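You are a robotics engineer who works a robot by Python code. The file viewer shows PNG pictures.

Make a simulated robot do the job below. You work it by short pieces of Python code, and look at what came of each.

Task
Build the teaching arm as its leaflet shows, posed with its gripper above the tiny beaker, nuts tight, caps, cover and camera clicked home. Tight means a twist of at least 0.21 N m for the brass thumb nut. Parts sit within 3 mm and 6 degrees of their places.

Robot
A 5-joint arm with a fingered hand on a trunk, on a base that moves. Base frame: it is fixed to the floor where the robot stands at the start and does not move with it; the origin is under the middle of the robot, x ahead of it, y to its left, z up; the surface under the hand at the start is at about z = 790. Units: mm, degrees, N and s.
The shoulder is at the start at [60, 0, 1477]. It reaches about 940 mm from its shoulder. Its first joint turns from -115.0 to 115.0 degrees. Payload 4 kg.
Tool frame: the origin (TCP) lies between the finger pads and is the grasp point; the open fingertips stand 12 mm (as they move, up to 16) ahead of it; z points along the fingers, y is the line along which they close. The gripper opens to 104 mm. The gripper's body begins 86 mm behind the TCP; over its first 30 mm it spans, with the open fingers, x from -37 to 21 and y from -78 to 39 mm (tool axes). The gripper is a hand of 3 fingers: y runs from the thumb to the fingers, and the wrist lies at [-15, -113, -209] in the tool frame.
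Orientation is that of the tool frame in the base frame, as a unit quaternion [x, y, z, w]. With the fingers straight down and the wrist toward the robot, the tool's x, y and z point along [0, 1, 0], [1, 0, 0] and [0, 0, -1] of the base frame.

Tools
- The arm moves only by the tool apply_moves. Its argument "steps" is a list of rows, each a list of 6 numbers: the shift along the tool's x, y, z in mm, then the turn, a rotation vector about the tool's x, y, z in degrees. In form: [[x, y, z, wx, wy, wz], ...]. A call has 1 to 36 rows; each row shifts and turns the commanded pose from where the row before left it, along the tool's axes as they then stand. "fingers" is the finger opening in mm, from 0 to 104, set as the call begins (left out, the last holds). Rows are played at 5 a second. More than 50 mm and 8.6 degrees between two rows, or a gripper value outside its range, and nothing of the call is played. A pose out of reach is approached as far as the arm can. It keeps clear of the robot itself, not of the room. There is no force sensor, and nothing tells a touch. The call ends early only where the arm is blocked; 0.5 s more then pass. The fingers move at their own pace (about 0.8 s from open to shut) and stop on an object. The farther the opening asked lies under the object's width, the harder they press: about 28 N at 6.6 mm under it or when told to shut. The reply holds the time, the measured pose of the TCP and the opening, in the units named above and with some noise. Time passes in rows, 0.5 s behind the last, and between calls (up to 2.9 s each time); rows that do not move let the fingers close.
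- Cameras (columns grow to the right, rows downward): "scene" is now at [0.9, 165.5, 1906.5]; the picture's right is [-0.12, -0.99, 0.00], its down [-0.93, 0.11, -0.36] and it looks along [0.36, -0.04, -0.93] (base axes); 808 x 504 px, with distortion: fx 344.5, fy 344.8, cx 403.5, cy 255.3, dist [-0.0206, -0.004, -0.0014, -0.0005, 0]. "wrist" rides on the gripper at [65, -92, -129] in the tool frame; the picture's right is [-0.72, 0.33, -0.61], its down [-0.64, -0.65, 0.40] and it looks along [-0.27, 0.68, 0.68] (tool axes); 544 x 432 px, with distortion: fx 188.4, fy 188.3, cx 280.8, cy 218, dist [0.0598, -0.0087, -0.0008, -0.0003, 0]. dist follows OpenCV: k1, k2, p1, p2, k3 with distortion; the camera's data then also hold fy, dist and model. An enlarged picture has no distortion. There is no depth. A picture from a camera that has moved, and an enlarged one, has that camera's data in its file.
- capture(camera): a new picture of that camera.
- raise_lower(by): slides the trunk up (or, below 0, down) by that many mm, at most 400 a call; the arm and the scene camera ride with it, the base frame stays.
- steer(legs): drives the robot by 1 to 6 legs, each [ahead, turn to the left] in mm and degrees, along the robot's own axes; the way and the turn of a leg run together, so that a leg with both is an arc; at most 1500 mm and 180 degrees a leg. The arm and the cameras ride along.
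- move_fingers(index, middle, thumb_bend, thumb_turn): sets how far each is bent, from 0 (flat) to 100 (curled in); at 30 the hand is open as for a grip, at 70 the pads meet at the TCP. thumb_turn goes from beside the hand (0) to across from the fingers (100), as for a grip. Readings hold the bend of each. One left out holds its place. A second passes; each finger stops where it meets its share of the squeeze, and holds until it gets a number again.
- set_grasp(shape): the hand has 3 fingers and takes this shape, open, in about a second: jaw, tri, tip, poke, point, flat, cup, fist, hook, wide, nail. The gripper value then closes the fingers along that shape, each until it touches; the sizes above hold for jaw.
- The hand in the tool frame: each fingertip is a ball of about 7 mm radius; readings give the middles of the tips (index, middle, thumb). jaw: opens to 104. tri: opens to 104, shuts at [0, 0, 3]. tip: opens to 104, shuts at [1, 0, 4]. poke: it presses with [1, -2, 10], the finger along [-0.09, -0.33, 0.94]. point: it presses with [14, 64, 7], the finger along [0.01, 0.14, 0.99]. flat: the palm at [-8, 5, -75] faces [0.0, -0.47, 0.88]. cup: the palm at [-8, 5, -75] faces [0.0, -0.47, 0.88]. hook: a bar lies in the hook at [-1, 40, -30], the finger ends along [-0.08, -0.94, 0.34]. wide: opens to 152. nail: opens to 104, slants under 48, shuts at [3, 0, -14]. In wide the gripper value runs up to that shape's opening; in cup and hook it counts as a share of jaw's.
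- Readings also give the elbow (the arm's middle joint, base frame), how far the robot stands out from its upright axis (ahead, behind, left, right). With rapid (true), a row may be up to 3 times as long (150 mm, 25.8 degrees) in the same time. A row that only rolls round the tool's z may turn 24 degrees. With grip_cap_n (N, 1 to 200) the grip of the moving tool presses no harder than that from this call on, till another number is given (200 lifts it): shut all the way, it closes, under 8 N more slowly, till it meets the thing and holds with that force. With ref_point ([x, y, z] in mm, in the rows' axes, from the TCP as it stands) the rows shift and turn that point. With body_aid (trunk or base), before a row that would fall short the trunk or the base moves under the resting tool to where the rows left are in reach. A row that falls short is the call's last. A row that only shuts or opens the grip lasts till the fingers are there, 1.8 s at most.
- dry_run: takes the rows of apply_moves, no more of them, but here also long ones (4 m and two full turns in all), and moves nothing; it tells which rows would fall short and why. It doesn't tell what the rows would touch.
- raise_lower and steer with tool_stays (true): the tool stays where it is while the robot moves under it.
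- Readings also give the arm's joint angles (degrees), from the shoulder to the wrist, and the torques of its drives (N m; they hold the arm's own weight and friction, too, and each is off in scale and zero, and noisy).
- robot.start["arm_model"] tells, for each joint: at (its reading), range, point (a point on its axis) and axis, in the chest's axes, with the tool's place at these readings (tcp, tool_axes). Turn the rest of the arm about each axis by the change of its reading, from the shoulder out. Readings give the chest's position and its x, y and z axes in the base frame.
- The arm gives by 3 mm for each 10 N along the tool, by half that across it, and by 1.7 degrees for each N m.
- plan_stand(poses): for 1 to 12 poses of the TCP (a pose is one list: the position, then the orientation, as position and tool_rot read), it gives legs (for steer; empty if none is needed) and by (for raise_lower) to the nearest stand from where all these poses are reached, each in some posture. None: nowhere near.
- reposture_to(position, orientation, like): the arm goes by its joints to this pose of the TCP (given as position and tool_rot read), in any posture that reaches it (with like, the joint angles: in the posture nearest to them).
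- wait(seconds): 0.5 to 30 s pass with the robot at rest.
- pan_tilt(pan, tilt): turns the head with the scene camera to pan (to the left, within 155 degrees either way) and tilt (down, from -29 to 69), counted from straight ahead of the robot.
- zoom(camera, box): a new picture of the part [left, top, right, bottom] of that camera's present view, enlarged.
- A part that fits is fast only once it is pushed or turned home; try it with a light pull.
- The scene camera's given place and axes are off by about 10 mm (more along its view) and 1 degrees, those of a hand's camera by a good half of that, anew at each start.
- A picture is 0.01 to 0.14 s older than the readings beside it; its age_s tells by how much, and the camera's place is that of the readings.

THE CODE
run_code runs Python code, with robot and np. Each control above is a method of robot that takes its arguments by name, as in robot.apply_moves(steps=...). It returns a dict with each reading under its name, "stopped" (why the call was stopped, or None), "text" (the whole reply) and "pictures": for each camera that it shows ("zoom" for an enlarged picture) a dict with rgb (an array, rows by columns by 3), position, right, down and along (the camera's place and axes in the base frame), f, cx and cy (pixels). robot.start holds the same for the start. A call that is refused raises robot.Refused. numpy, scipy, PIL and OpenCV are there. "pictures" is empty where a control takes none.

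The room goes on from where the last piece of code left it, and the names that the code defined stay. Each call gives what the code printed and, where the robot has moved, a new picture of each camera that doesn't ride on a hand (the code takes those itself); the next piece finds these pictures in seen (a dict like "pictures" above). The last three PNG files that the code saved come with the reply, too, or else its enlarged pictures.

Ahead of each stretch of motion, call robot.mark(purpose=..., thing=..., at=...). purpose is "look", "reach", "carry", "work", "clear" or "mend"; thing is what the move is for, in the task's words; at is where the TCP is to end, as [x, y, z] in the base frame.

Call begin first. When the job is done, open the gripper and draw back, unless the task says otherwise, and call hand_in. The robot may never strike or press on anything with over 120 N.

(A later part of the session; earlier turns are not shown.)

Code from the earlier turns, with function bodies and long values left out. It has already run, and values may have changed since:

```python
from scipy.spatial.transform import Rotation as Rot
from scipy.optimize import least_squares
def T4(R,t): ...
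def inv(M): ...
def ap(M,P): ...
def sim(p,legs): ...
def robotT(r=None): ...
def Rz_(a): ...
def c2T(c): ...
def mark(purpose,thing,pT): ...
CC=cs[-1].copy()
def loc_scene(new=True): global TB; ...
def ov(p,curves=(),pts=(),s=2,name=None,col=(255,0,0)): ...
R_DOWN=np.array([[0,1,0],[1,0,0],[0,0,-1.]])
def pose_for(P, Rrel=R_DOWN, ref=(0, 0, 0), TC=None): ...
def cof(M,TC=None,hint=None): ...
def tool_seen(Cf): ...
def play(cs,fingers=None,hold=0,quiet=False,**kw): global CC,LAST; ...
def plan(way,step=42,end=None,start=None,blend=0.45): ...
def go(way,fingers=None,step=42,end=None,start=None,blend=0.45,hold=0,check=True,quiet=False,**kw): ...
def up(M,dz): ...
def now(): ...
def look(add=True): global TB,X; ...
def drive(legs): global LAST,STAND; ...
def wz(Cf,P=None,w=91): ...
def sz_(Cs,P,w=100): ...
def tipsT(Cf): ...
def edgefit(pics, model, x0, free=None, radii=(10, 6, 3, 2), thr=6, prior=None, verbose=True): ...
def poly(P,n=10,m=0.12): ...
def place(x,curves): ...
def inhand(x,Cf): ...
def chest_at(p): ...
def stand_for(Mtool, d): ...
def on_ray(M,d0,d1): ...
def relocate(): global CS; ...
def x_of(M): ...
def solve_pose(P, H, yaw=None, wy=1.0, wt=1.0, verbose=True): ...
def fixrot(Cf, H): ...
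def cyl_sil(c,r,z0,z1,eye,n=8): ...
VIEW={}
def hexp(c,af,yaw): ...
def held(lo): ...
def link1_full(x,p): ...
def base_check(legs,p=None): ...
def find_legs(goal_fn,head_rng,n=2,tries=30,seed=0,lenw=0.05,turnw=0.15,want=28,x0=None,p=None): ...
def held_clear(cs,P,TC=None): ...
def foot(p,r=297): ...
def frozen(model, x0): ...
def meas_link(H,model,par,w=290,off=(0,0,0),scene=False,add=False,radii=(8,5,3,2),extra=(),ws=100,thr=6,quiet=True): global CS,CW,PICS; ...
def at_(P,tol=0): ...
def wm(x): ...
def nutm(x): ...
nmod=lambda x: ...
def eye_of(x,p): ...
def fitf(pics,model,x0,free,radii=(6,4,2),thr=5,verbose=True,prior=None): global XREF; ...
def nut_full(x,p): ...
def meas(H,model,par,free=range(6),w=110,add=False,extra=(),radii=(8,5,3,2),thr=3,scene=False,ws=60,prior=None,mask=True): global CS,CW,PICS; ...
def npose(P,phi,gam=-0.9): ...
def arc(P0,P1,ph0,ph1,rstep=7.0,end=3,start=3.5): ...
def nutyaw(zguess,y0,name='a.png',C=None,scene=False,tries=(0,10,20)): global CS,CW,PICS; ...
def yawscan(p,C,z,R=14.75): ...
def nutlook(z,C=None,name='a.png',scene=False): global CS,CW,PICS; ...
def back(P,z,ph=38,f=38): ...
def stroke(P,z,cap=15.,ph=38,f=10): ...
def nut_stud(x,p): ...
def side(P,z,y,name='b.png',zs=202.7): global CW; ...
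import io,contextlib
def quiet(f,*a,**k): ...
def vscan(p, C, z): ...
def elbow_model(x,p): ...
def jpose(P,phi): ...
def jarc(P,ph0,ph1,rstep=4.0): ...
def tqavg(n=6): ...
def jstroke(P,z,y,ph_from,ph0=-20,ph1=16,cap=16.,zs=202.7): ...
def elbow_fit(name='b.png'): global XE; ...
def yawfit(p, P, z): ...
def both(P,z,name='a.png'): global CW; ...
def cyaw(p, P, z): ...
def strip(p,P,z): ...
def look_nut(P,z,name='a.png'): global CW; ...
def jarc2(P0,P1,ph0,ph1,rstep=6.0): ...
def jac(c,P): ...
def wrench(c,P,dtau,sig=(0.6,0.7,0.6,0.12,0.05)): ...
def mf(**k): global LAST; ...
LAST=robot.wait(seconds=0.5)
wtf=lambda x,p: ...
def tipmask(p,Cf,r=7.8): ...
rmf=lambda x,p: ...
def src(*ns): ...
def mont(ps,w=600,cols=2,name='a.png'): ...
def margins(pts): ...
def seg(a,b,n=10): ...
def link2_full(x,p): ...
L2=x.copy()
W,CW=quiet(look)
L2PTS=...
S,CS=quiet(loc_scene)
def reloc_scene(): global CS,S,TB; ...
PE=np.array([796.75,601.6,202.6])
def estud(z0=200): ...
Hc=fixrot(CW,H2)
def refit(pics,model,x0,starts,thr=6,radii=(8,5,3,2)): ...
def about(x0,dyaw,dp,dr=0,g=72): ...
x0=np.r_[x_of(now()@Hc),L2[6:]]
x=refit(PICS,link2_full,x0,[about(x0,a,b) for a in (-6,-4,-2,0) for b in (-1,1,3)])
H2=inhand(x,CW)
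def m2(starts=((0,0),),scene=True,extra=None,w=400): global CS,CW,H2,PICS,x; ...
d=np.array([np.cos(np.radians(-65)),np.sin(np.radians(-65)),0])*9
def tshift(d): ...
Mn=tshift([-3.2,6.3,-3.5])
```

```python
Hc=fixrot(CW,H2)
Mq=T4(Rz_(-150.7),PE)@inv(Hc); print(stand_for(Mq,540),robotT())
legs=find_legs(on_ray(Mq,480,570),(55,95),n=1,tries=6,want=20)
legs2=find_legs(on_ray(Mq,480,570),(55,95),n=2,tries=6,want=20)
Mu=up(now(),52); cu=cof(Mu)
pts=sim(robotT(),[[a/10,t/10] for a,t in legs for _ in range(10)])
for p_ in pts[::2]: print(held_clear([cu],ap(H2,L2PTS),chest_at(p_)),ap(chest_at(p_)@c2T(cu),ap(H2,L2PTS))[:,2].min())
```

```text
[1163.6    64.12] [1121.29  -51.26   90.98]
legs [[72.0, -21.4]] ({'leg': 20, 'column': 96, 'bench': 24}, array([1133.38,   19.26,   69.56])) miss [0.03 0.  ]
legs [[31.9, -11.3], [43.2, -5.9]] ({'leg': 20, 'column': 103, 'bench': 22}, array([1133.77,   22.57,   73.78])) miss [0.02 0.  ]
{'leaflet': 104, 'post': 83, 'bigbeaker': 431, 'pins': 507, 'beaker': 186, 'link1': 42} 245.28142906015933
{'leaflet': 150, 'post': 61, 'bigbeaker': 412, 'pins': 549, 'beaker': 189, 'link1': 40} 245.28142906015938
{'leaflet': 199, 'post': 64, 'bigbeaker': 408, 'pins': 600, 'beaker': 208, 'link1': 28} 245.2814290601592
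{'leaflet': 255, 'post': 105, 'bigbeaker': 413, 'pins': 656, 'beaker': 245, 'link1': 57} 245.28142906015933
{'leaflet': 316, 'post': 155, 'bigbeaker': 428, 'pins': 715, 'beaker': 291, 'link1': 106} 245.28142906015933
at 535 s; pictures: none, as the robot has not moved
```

```python
Mu=tshift([-1,2,56]); mark('mend','link 2',Mu[:3,3])
go([Mu],step=24,start=8,end=12)
drive(legs); held(15)
W,CW=quiet(relocate)
m2([(a,b) for a in (2,0,-2,-4) for b in (0,1.5)],scene=False)
Hc=fixrot(CW,H2); M=solve_pose(PE+[0,0,60],Hc,yaw=None); M=solve_pose(PE+[0,0,60],Hc,yaw=-151.8,wy=0.4)
```

```text
clear {'post': (94, 'palm'), 'link1': (54, 'palm')}
t 536.2 rows 4 gap 19.4 dq [-0.32 -0.95  0.78  0.37  0.08] tq [  0.19 -16.2   -4.99  -0.66   0.08] tips [[3.9, 17.6, 4.1], [-10.0, 16.7, 3.4], [-0.7, -19.0, 3.7]]
t 538.0 None {} [1133.71   21.4    69.96]
robot [1133.3    20.21   69.96] res [[ 0.01  0.01  0.02  0.59 -0.26  0.65]
 [-0.02 -0.    0.01 -0.24 -0.02  0.01]]
best 176 [1064.12  745.06  278.5  -175.33    0.91    2.08]
in hand [ -74.74   -3.09  -16.12 -178.23   -0.6  -173.46]
part [ 796.75  601.6   262.6  -151.1    -0.      0.  ] hand tilt [ 6.55 -1.03]
part [ 796.75  601.6   262.6  -151.26    0.02   -0.12] hand tilt [ 6.66 -1.02]
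at 538 s; pictures: scene, a.png
```

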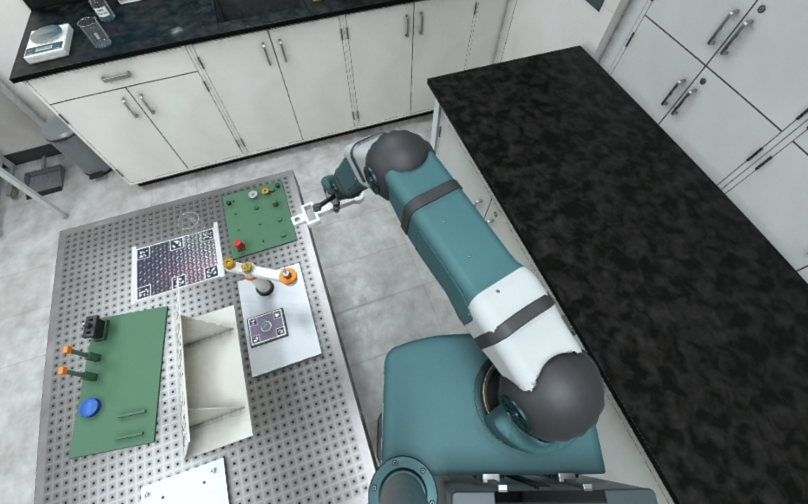

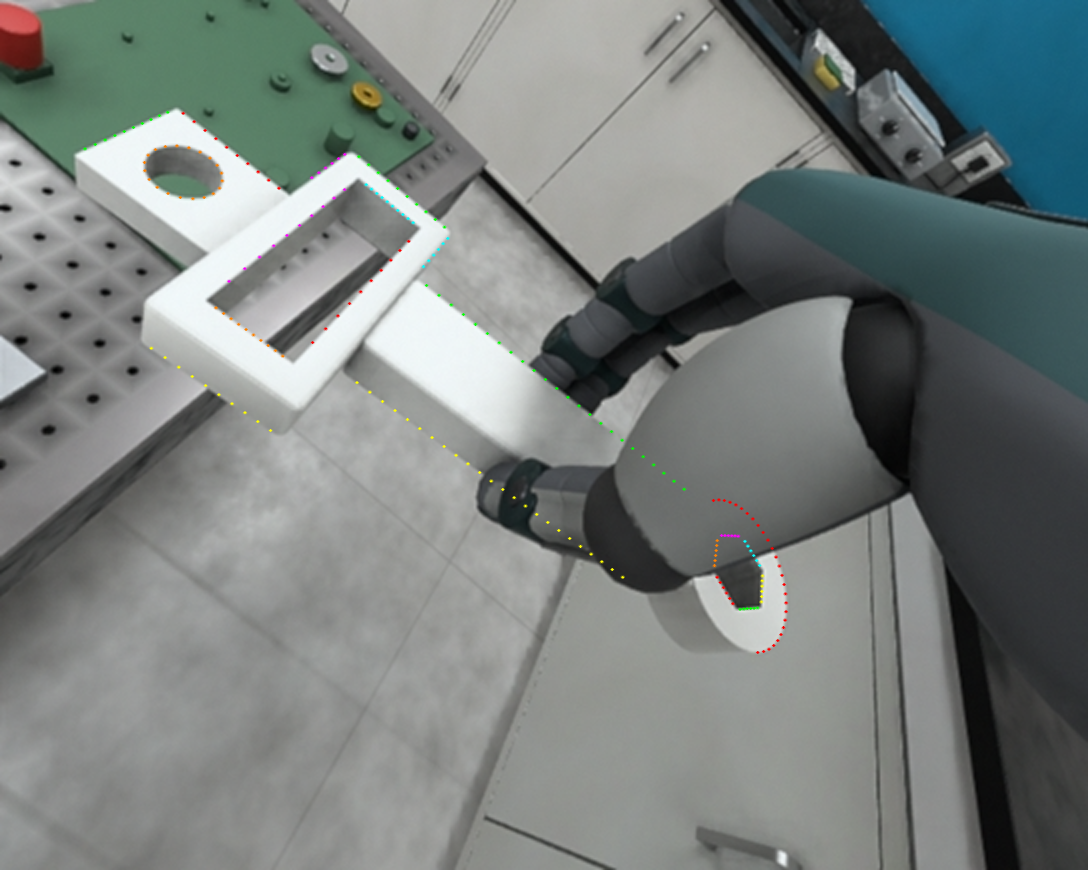

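```python
M=solve_pose(PE+[0,0,58],Hc,yaw=-151.5,wy=0.3)
cm=cof(up(M,14)); cm[0]-=3
cs=plan([cm,M],step=36,end=8,start=12)
print(held_clear(cs,ap(H2,L2PTS)))
mark('carry','link 2',M[:3,3]-[0,0,58])
play(cs); held(15)
m2([(a,b) for a in (2,0,-2,-4) for b in (0,1.5)])
```

```text
part [ 796.75  601.6   260.6  -151.16    0.01   -0.04] hand tilt [ 6.59 -1.03]
{'leaflet': 84, 'post': 66, 'bigbeaker': 407, 'pins': 489, 'beaker': 180, 'link1': 10}
t 541.1 rows 11 gap 18.9 dq [-0.44 -0.77  0.45  0.33  0.18] tq [ -0.18 -15.53  -4.34  -0.84   0.12] tips [[7.6, 14.7, 3.9], [-12.1, 17.6, 2.5], [-0.7, -19.0, 3.7]]
best 253 [ 793.31  603.37  260.27 -148.24   -0.35   -0.04]
in hand [ -73.45    0.99  -15.85  178.94   -0.73 -173.38]
at 541 s; pictures: scene, a.png, b.png
```

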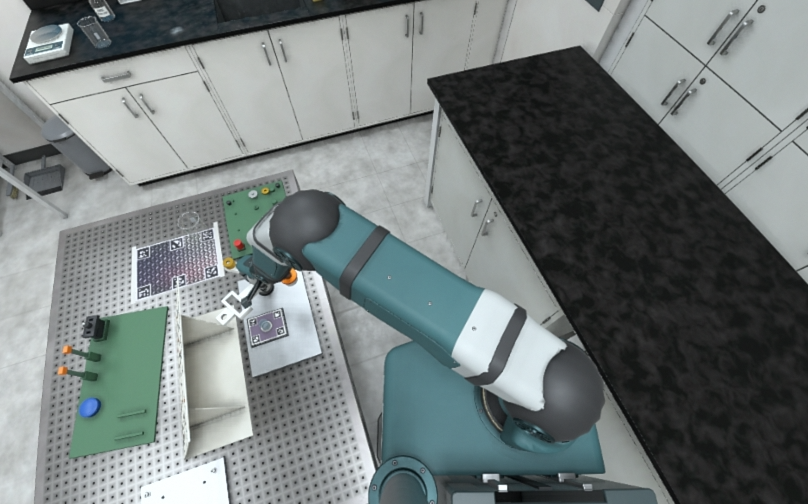

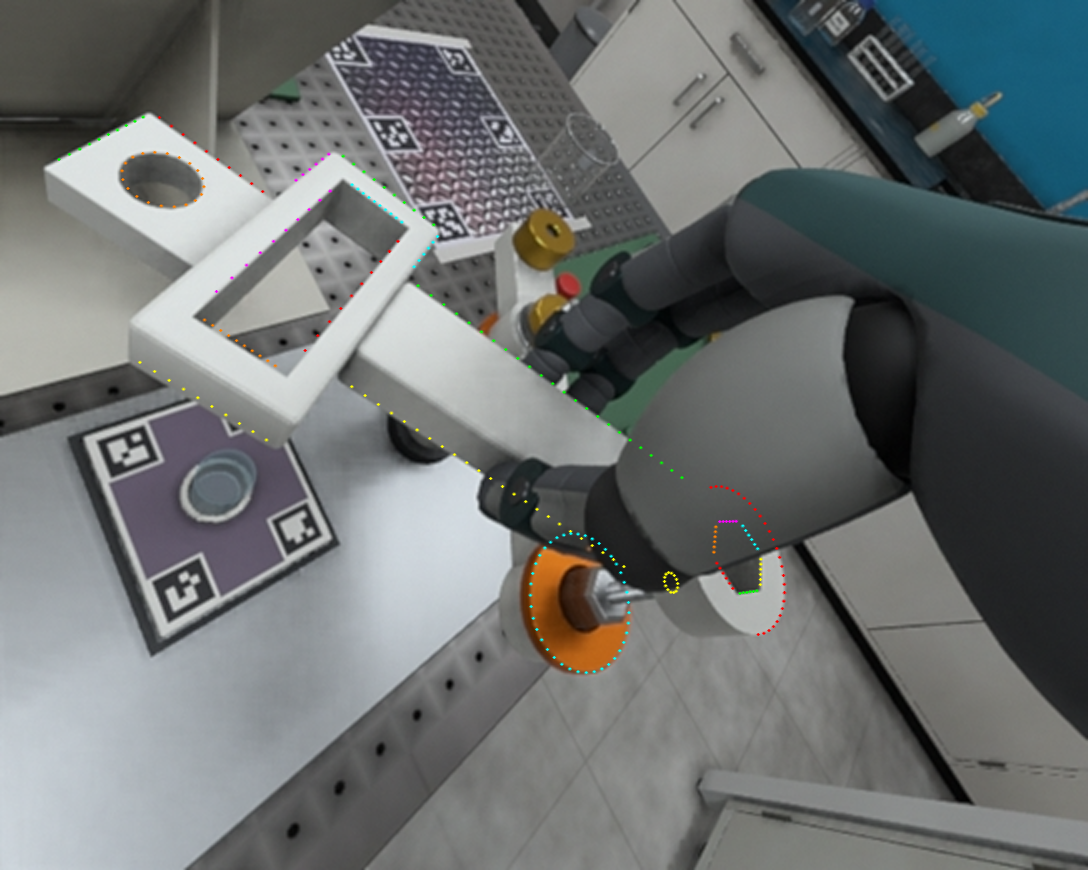

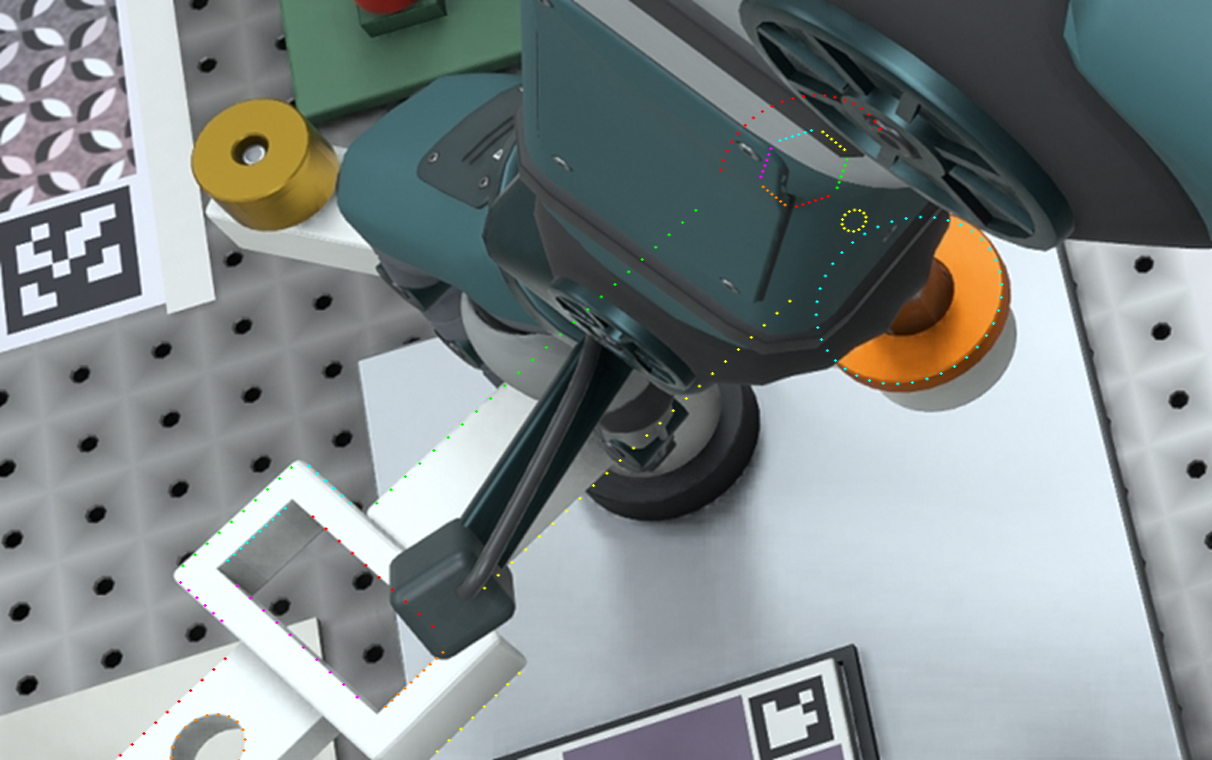

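```python
Hc=fixrot(CW,H2)
M1=solve_pose(PE+[0,0,55],Hc,yaw=-151.8,wy=0.5); M2=solve_pose(PE+[0,0,20.5],Hc,yaw=-151.8,wy=0.5)
go([M1,M2],step=12,end=4,start=4,blend=0.3)
m2([(a,b) for a in (2,0,-2,-4,-6) for b in (0,1.5)])
```

```text
part [ 796.75  601.6   257.6  -149.47    0.11   -0.79] hand tilt [ 7.32 -0.55]
part [ 796.75  601.6   223.1  -149.47    0.11   -0.79] hand tilt [ 7.32 -0.55]
clear {'post': (99, 'palm'), 'link1': (52, 'palm')}
t 542.4 rows 5 gap 18.9 dq [-0.45 -1.    0.54  0.71  0.1 ] tq [  0.6  -15.84  -3.97  -0.88   0.  ] tips [[7.6, 14.7, 3.9], [-12.1, 17.6, 2.5], [-0.7, -19.0, 3.7]]
best 263 [ 795.65  602.03  225.11 -149.11    0.49   -0.89]
in hand [ -74.3     1.31  -15.57  178.72   -0.99 -173.81]
at 542 s; pictures: scene, a.png, b.png
```

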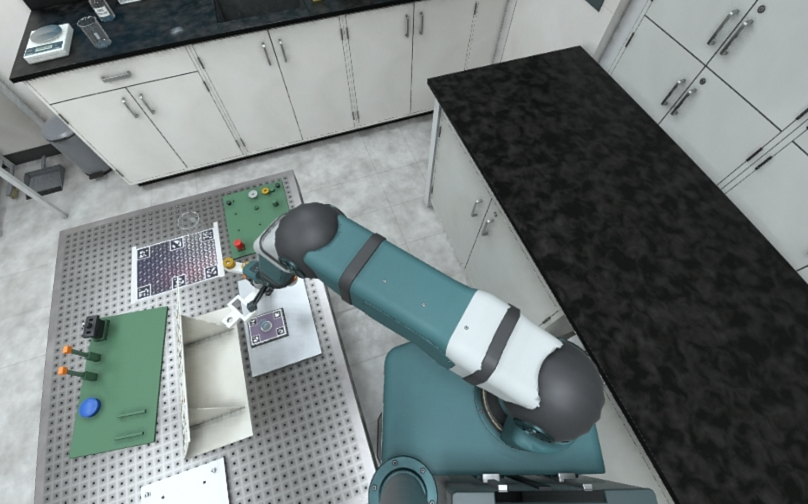

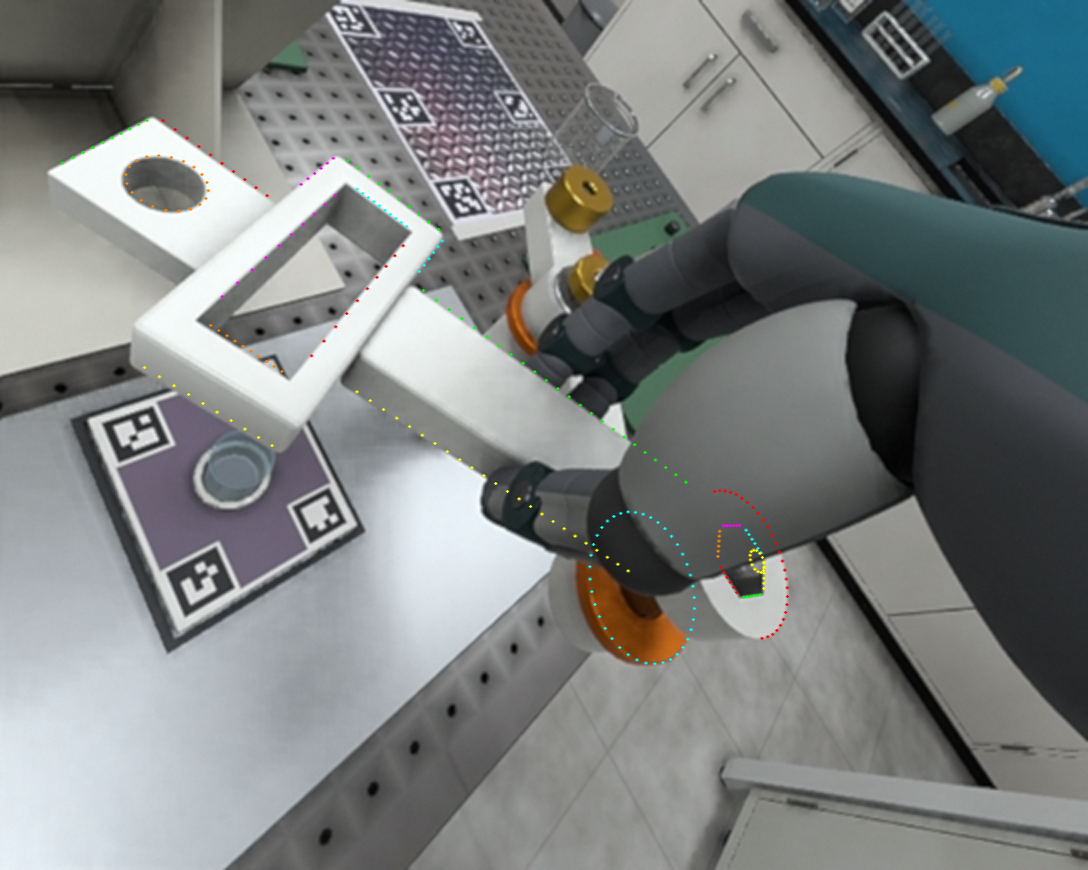

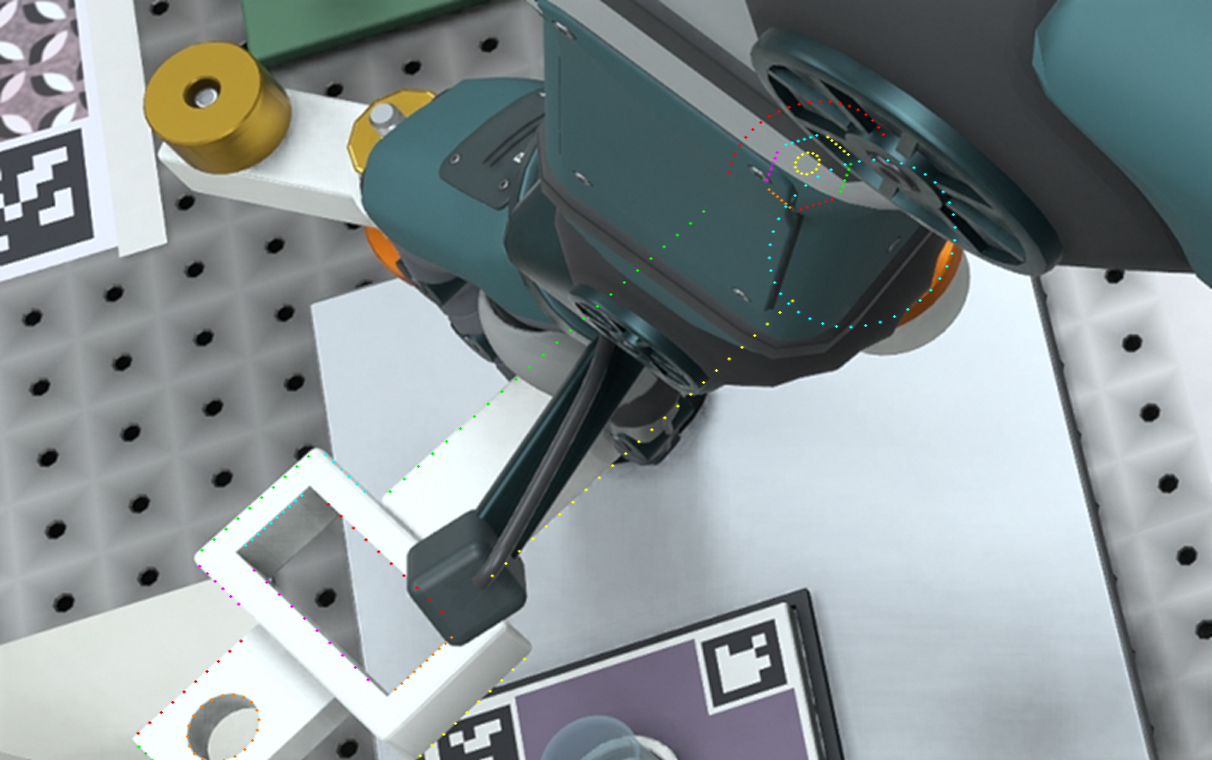

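```python
def onhex(zb,pitch,yaw=None,roll=0.,xy=None):
    Hb=fixrot(CW,H2)@T4(np.eye(3),[0,0,-22]); P=np.r_[PE[:2] if xy is None else xy,zb]
    def mk(v): return pose_for(P,Rot.from_rotvec(np.radians([v[0],v[1],0])).as_matrix()@R_DOWN,ref=Hb[:3,3])
    s=least_squares(lambda v:(lambda y:[y[4]-roll,y[5]-pitch])(x_of(mk(v)@Hb)),[0,0]); M=mk(s.x); print('bottom',x_of(M@Hb),'tilt',s.x); return M
M1=onhex(200.0,-1.9); M2=onhex(191.5,-1.9)
go([M1,M2],step=3.5,end=2.5,start=2.5,blend=0.3)
m2([(a,b) for a in (2,0,-2) for b in (0,2,4)])
```

```text
bottom [ 796.75  601.6   200.   -150.48   -0.     -1.9 ] tilt [ 8.34 -1.  ]
bottom [ 796.75  601.6   191.5  -150.48   -0.     -1.9 ] tilt [ 8.34 -1.  ]
clear {'post': (94, 'palm'), 'link1': (46, 'palm')}
t 543.7 rows 4 gap 18.9 dq [-0.46 -0.93  0.61  0.69  0.  ] tq [  1.26 -15.05  -3.25  -0.59   0.08] tips [[5.3, 16.1, 3.7], [-12.0, 17.4, 3.3], [1.1, -19.0, 2.5]]
best 277 [ 799.72  595.73  219.57 -155.2    -0.09    2.93]
in hand [ -71.97   -5.    -21.77 -176.6    -0.27 -168.97]
at 544 s; pictures: scene, a.png, b.png
```

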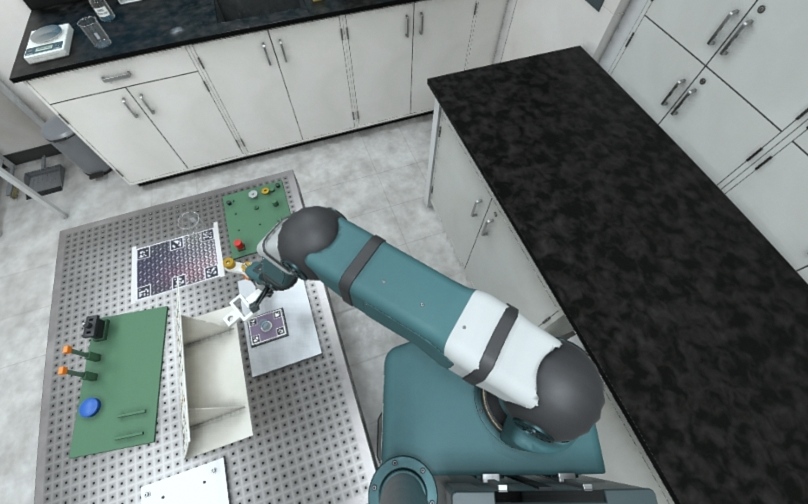

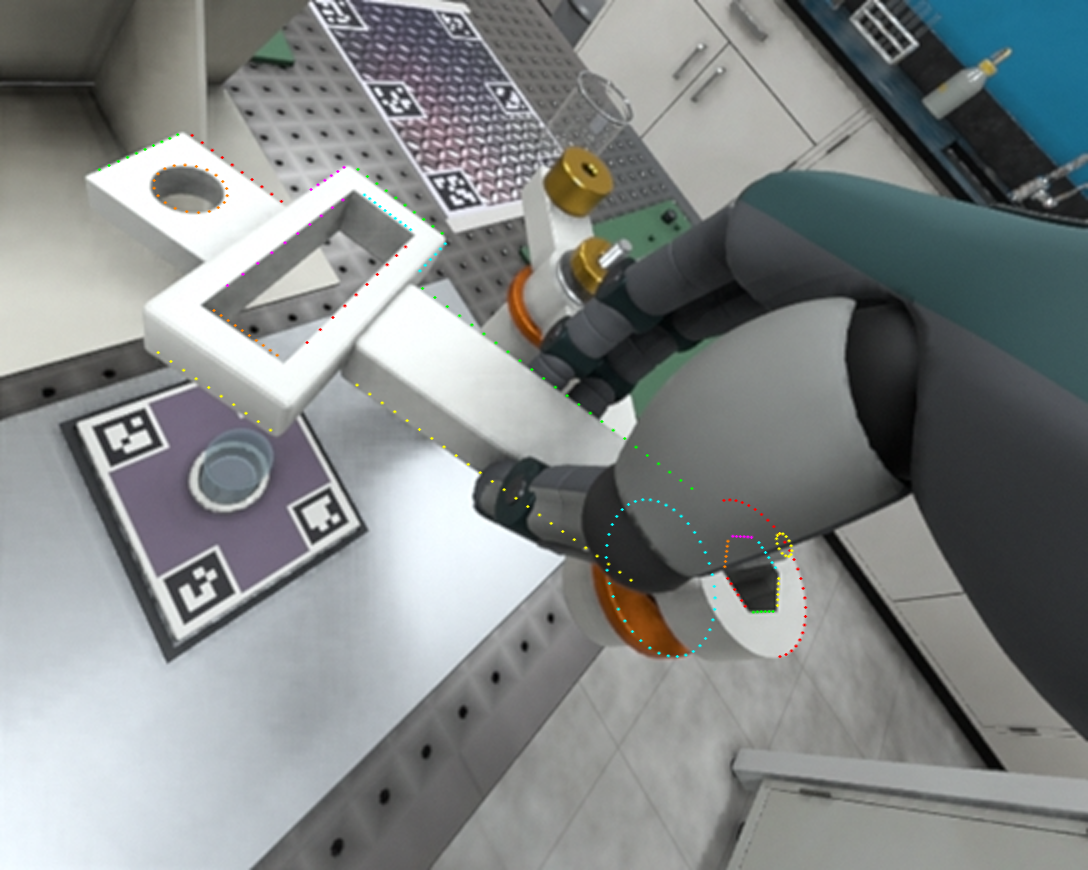

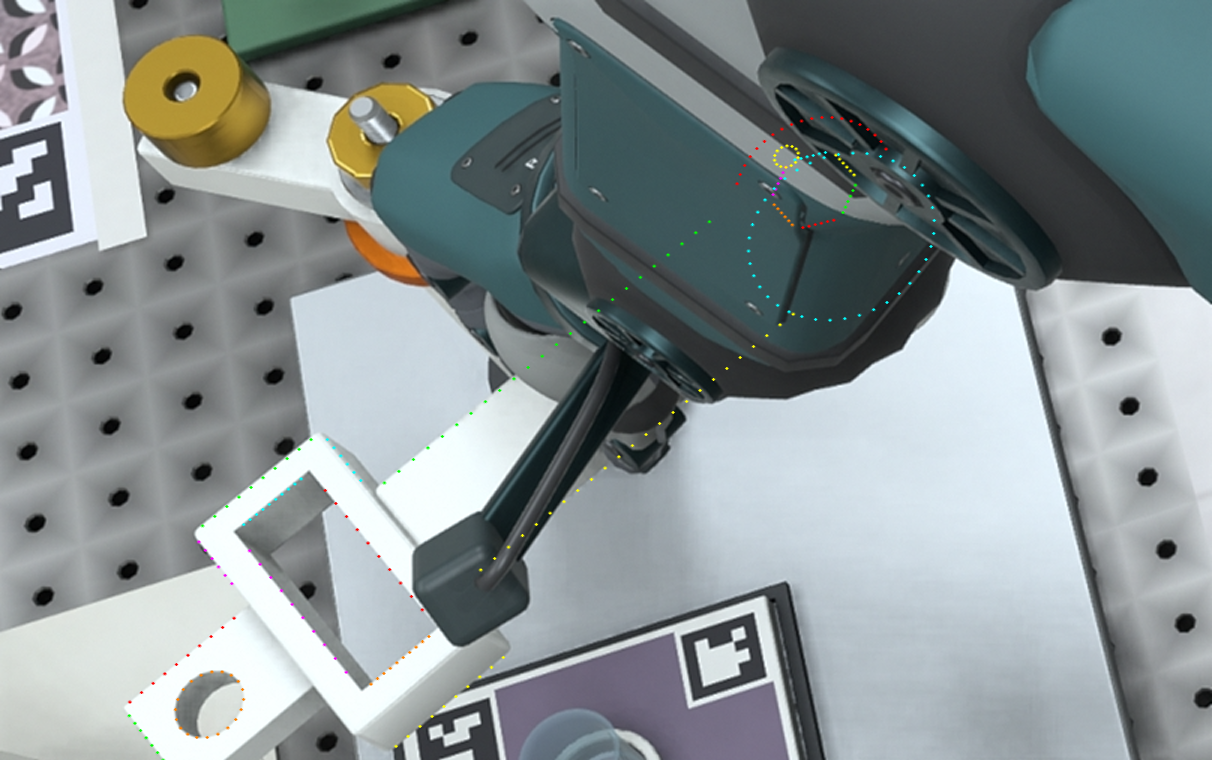

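```python
Mn=tshift([0,0,8.5]); mark('mend','link 2',Mn[:3,3])
go([Mn],step=5,end=3,start=3)
m2([(a,b) for a in (4,2,0,-2) for b in (0,-2,-4)]); print(LAST['bend'])
```

```text
clear {'post': (94, 'palm'), 'link1': (45, 'palm')}
t 544.7 rows 3 gap 18.8 dq [-0.46 -0.96  0.58  0.66  0.1 ] tq [ -0.44 -15.16  -4.46  -0.81   0.15] tips [[5.4, 15.9, 4.8], [-11.0, 16.5, 3.5], [1.1, -19.0, 2.5]]
best 279 [ 799.7   597.78  221.81 -153.66    0.48   -1.92]
in hand [ -73.87   -3.04  -15.52 -178.18   -1.02 -173.77]
[63.0, 63.0, 61.0, 100.0]
at 545 s; pictures: scene, a.png, b.png
```

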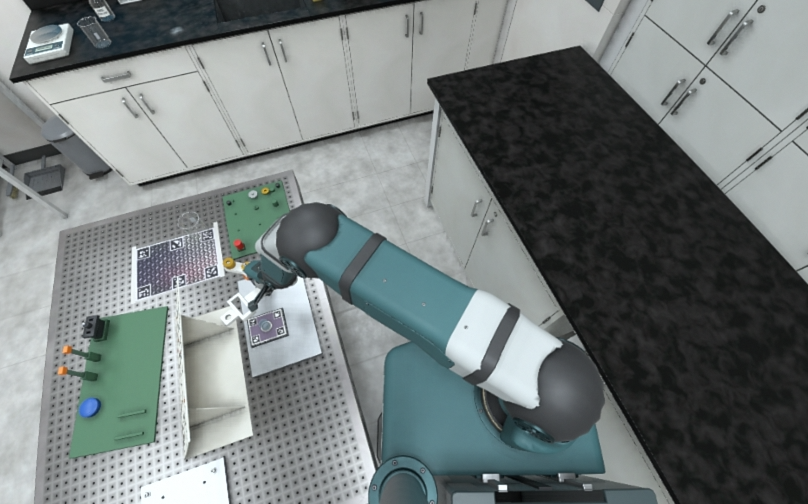

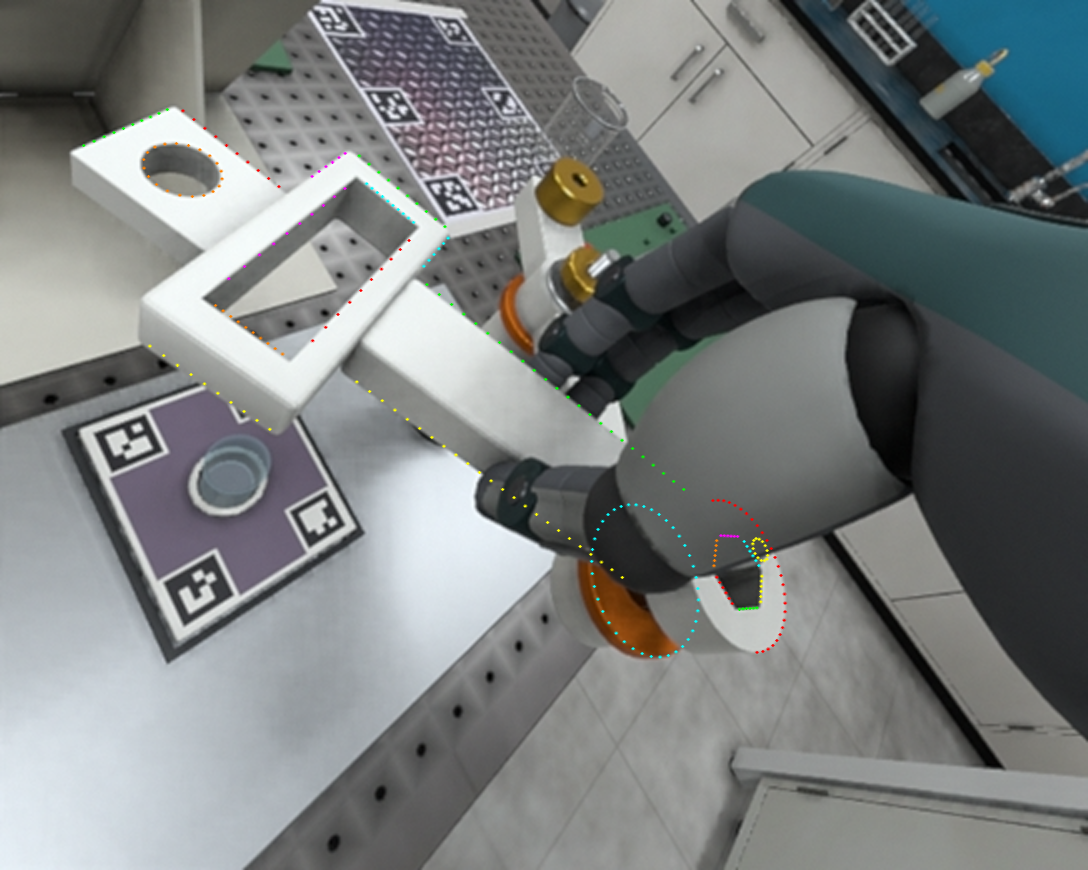

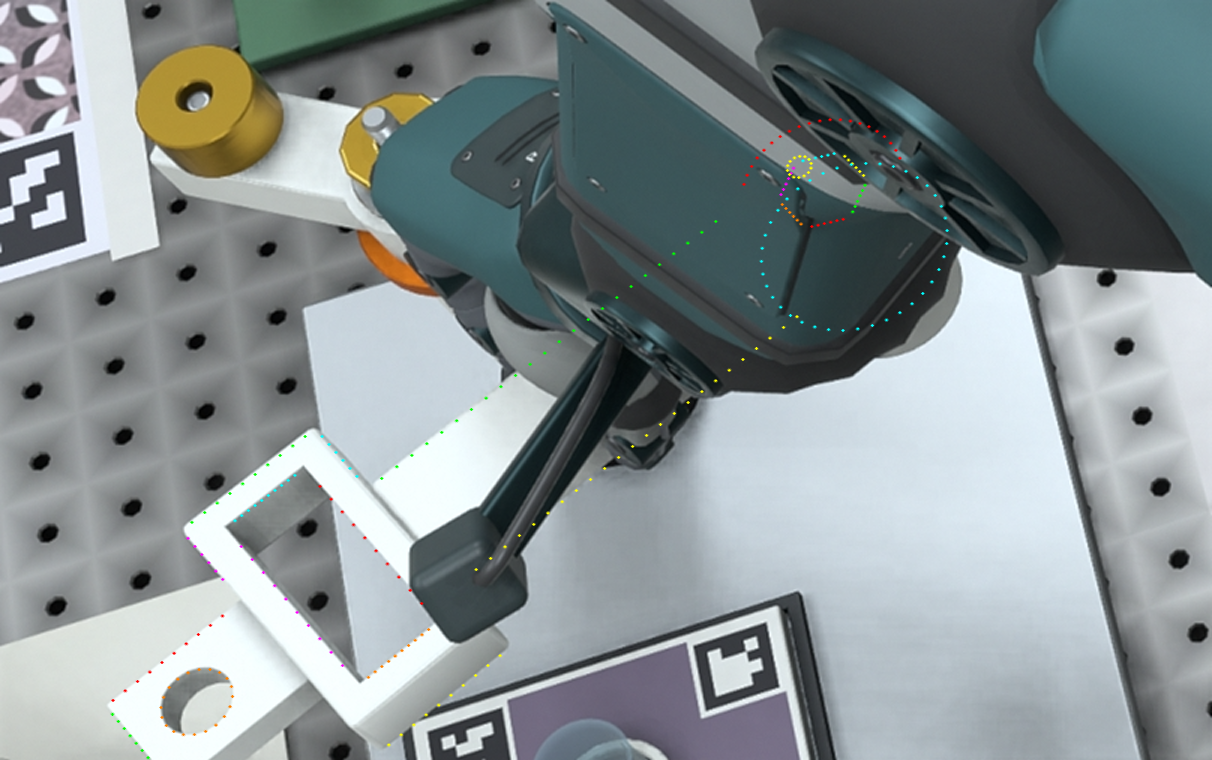

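```python
M1=onhex(200.0,-0.6); mark('carry','link 2',M1[:3,3]-[0,0,20])
go([M1],step=3.5,end=2.,start=2.)
m2([(a,b) for a in (3,0,-3) for b in (0,2)]); print(LAST['bend'],place(x[:6],[[0,0,-22]]))
```

```text
bottom [ 796.75  601.6   200.   -151.83    0.     -0.6 ] tilt [ 7.01 -1.45]
clear {'post': (97, 'palm'), 'link1': (51, 'palm')}
t 545.6 rows 2 gap 18.3 dq [-0.44 -0.92  0.74  0.58  0.31] tq [  0.06 -15.78  -4.44  -0.78   0.09] tips [[5.4, 15.9, 4.8], [-11.0, 16.5, 3.5], [-0.1, -18.9, 2.2]]
best 261 [ 796.66  602.77  221.13 -150.75    0.3    -0.85]
in hand [ -74.27   -1.26  -15.31 -179.35   -1.42 -173.92]
[63.0, 62.0, 61.0, 100.0] [array([796.44, 602.51, 199.13])]
at 546 s; pictures: scene, a.png, b.png
```

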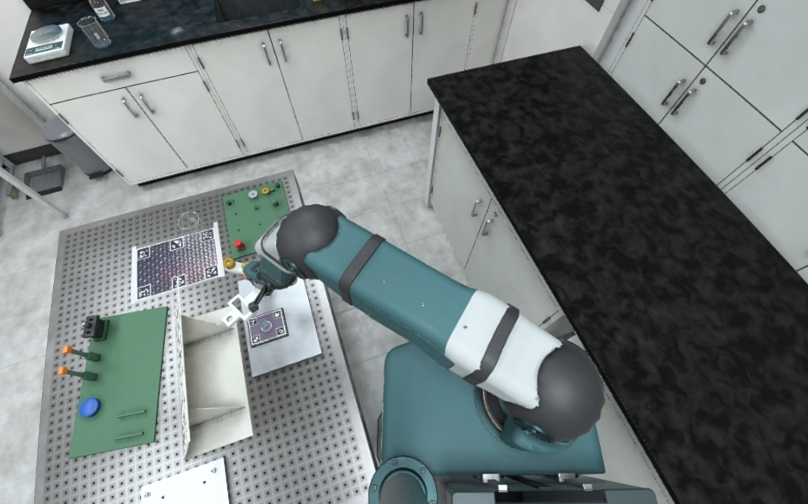

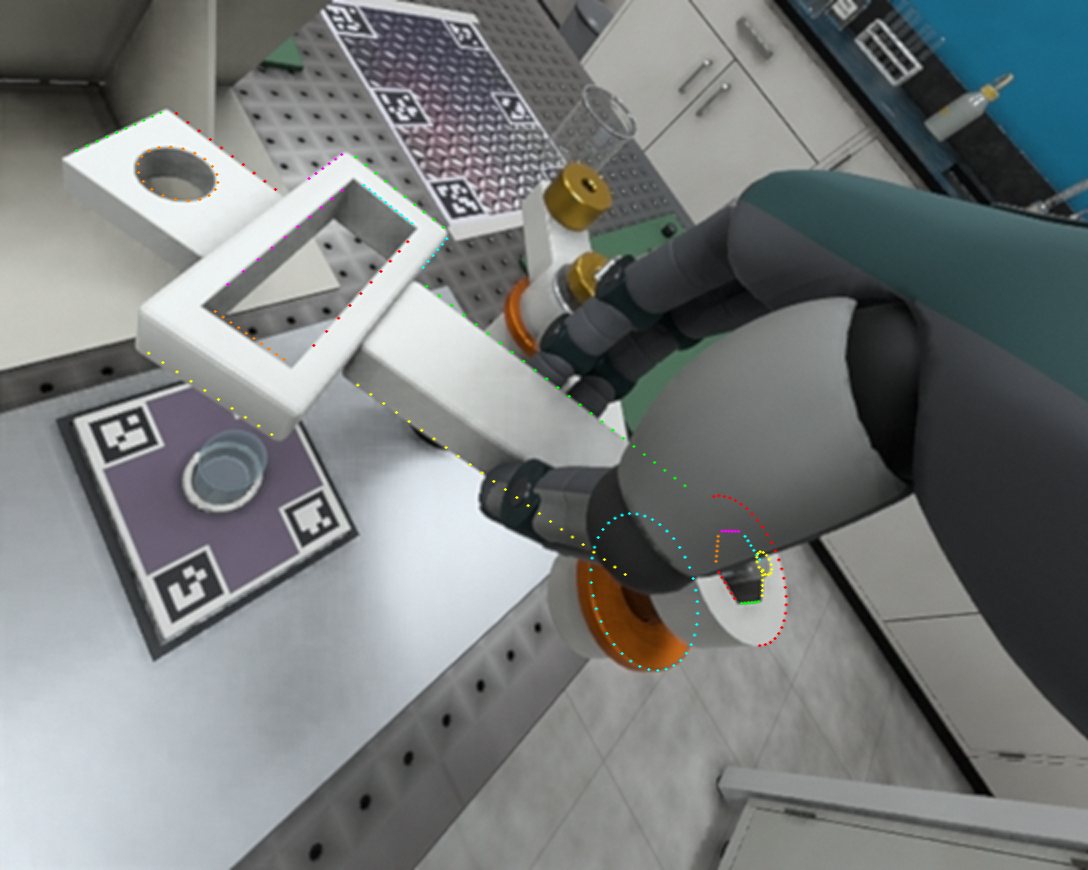

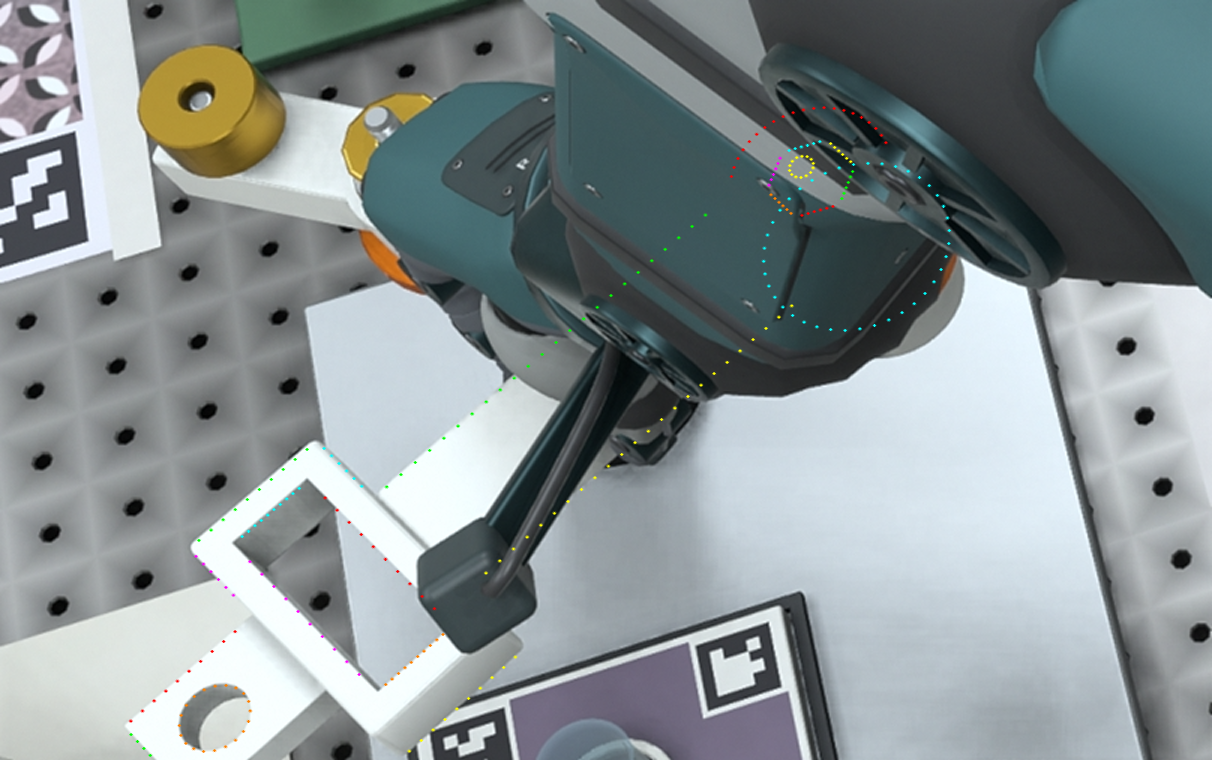

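```python
pz=wz(CW,PE+[0,0,5],110); ov(pz,frozen(link2_full,x)(x,pz)[:7]+estud()+cyl_sil(PE,3.9,200,229,np.array(pz['position']),20),name='c.png')
p1=VIEW['elbowS'][0]; ov(p1,estud()+poly(hexp([PE[0],PE[1],196.5],20,-1.85),6),s=1.5,name='b.png')
```

```text
at 546 s; pictures: c.png, b.png
```

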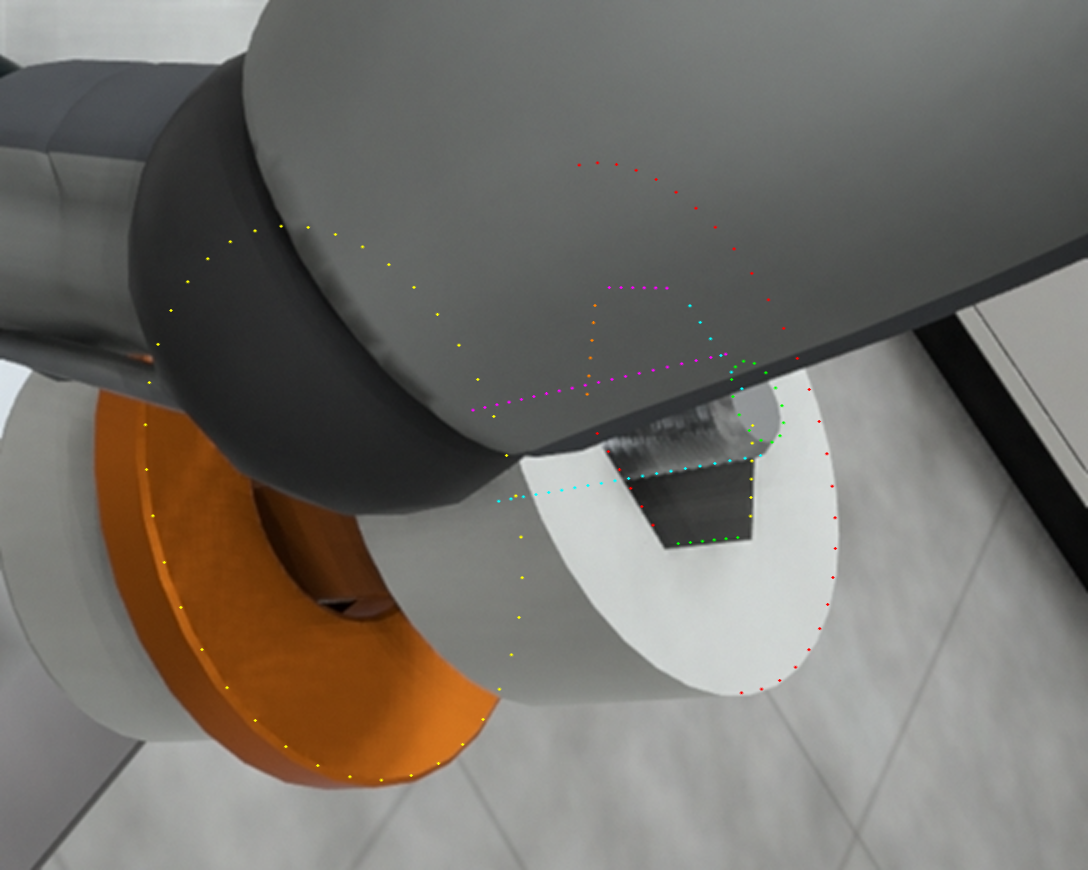

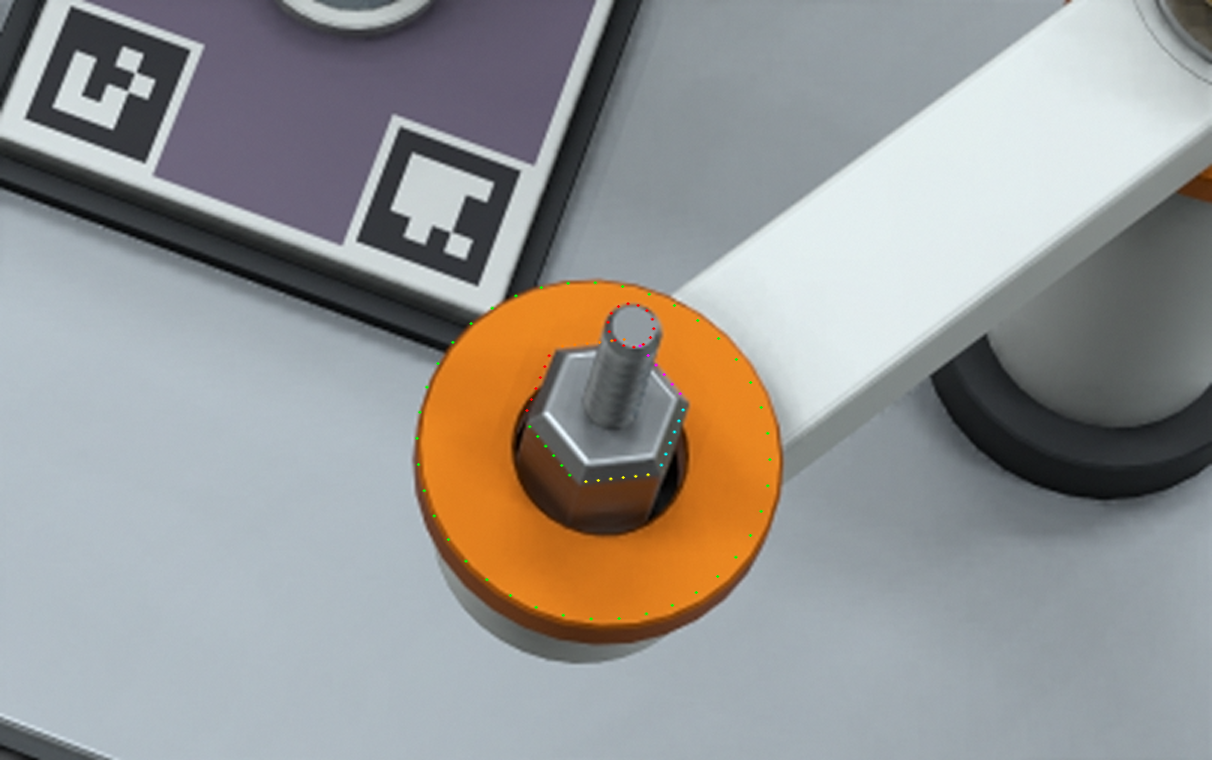

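```python
M1=tshift([0.2,-0.5,-2]); M2=tshift([0.2,-0.5,-7])
go([M1,M2],step=3.,end=2.,start=2.)
m2([(a,b) for a in (1,-1,-4) for b in (0,2,4)]); print(LAST['bend'],place(x[:6],[[0,0,-22]]))
```

```text
clear {'post': (93, 'palm'), 'link1': (47, 'palm')}
t 546.7 rows 3 gap 18.3 dq [-0.43 -1.1   0.82  0.67  0.31] tq [  0.52 -14.96  -4.17  -0.72   0.  ] tips [[5.4, 15.9, 4.8], [-11.0, 16.5, 3.5], [-0.1, -18.9, 2.2]]
best 269 [ 796.88  602.01  216.72 -150.98    0.1     0.31]
in hand [ -73.84   -1.49  -16.71 -179.12   -1.19 -172.77]
[63.0, 62.0, 61.0, 100.0] [array([797.  , 602.03, 194.72])]
at 547 s; pictures: scene, a.png, b.png
```

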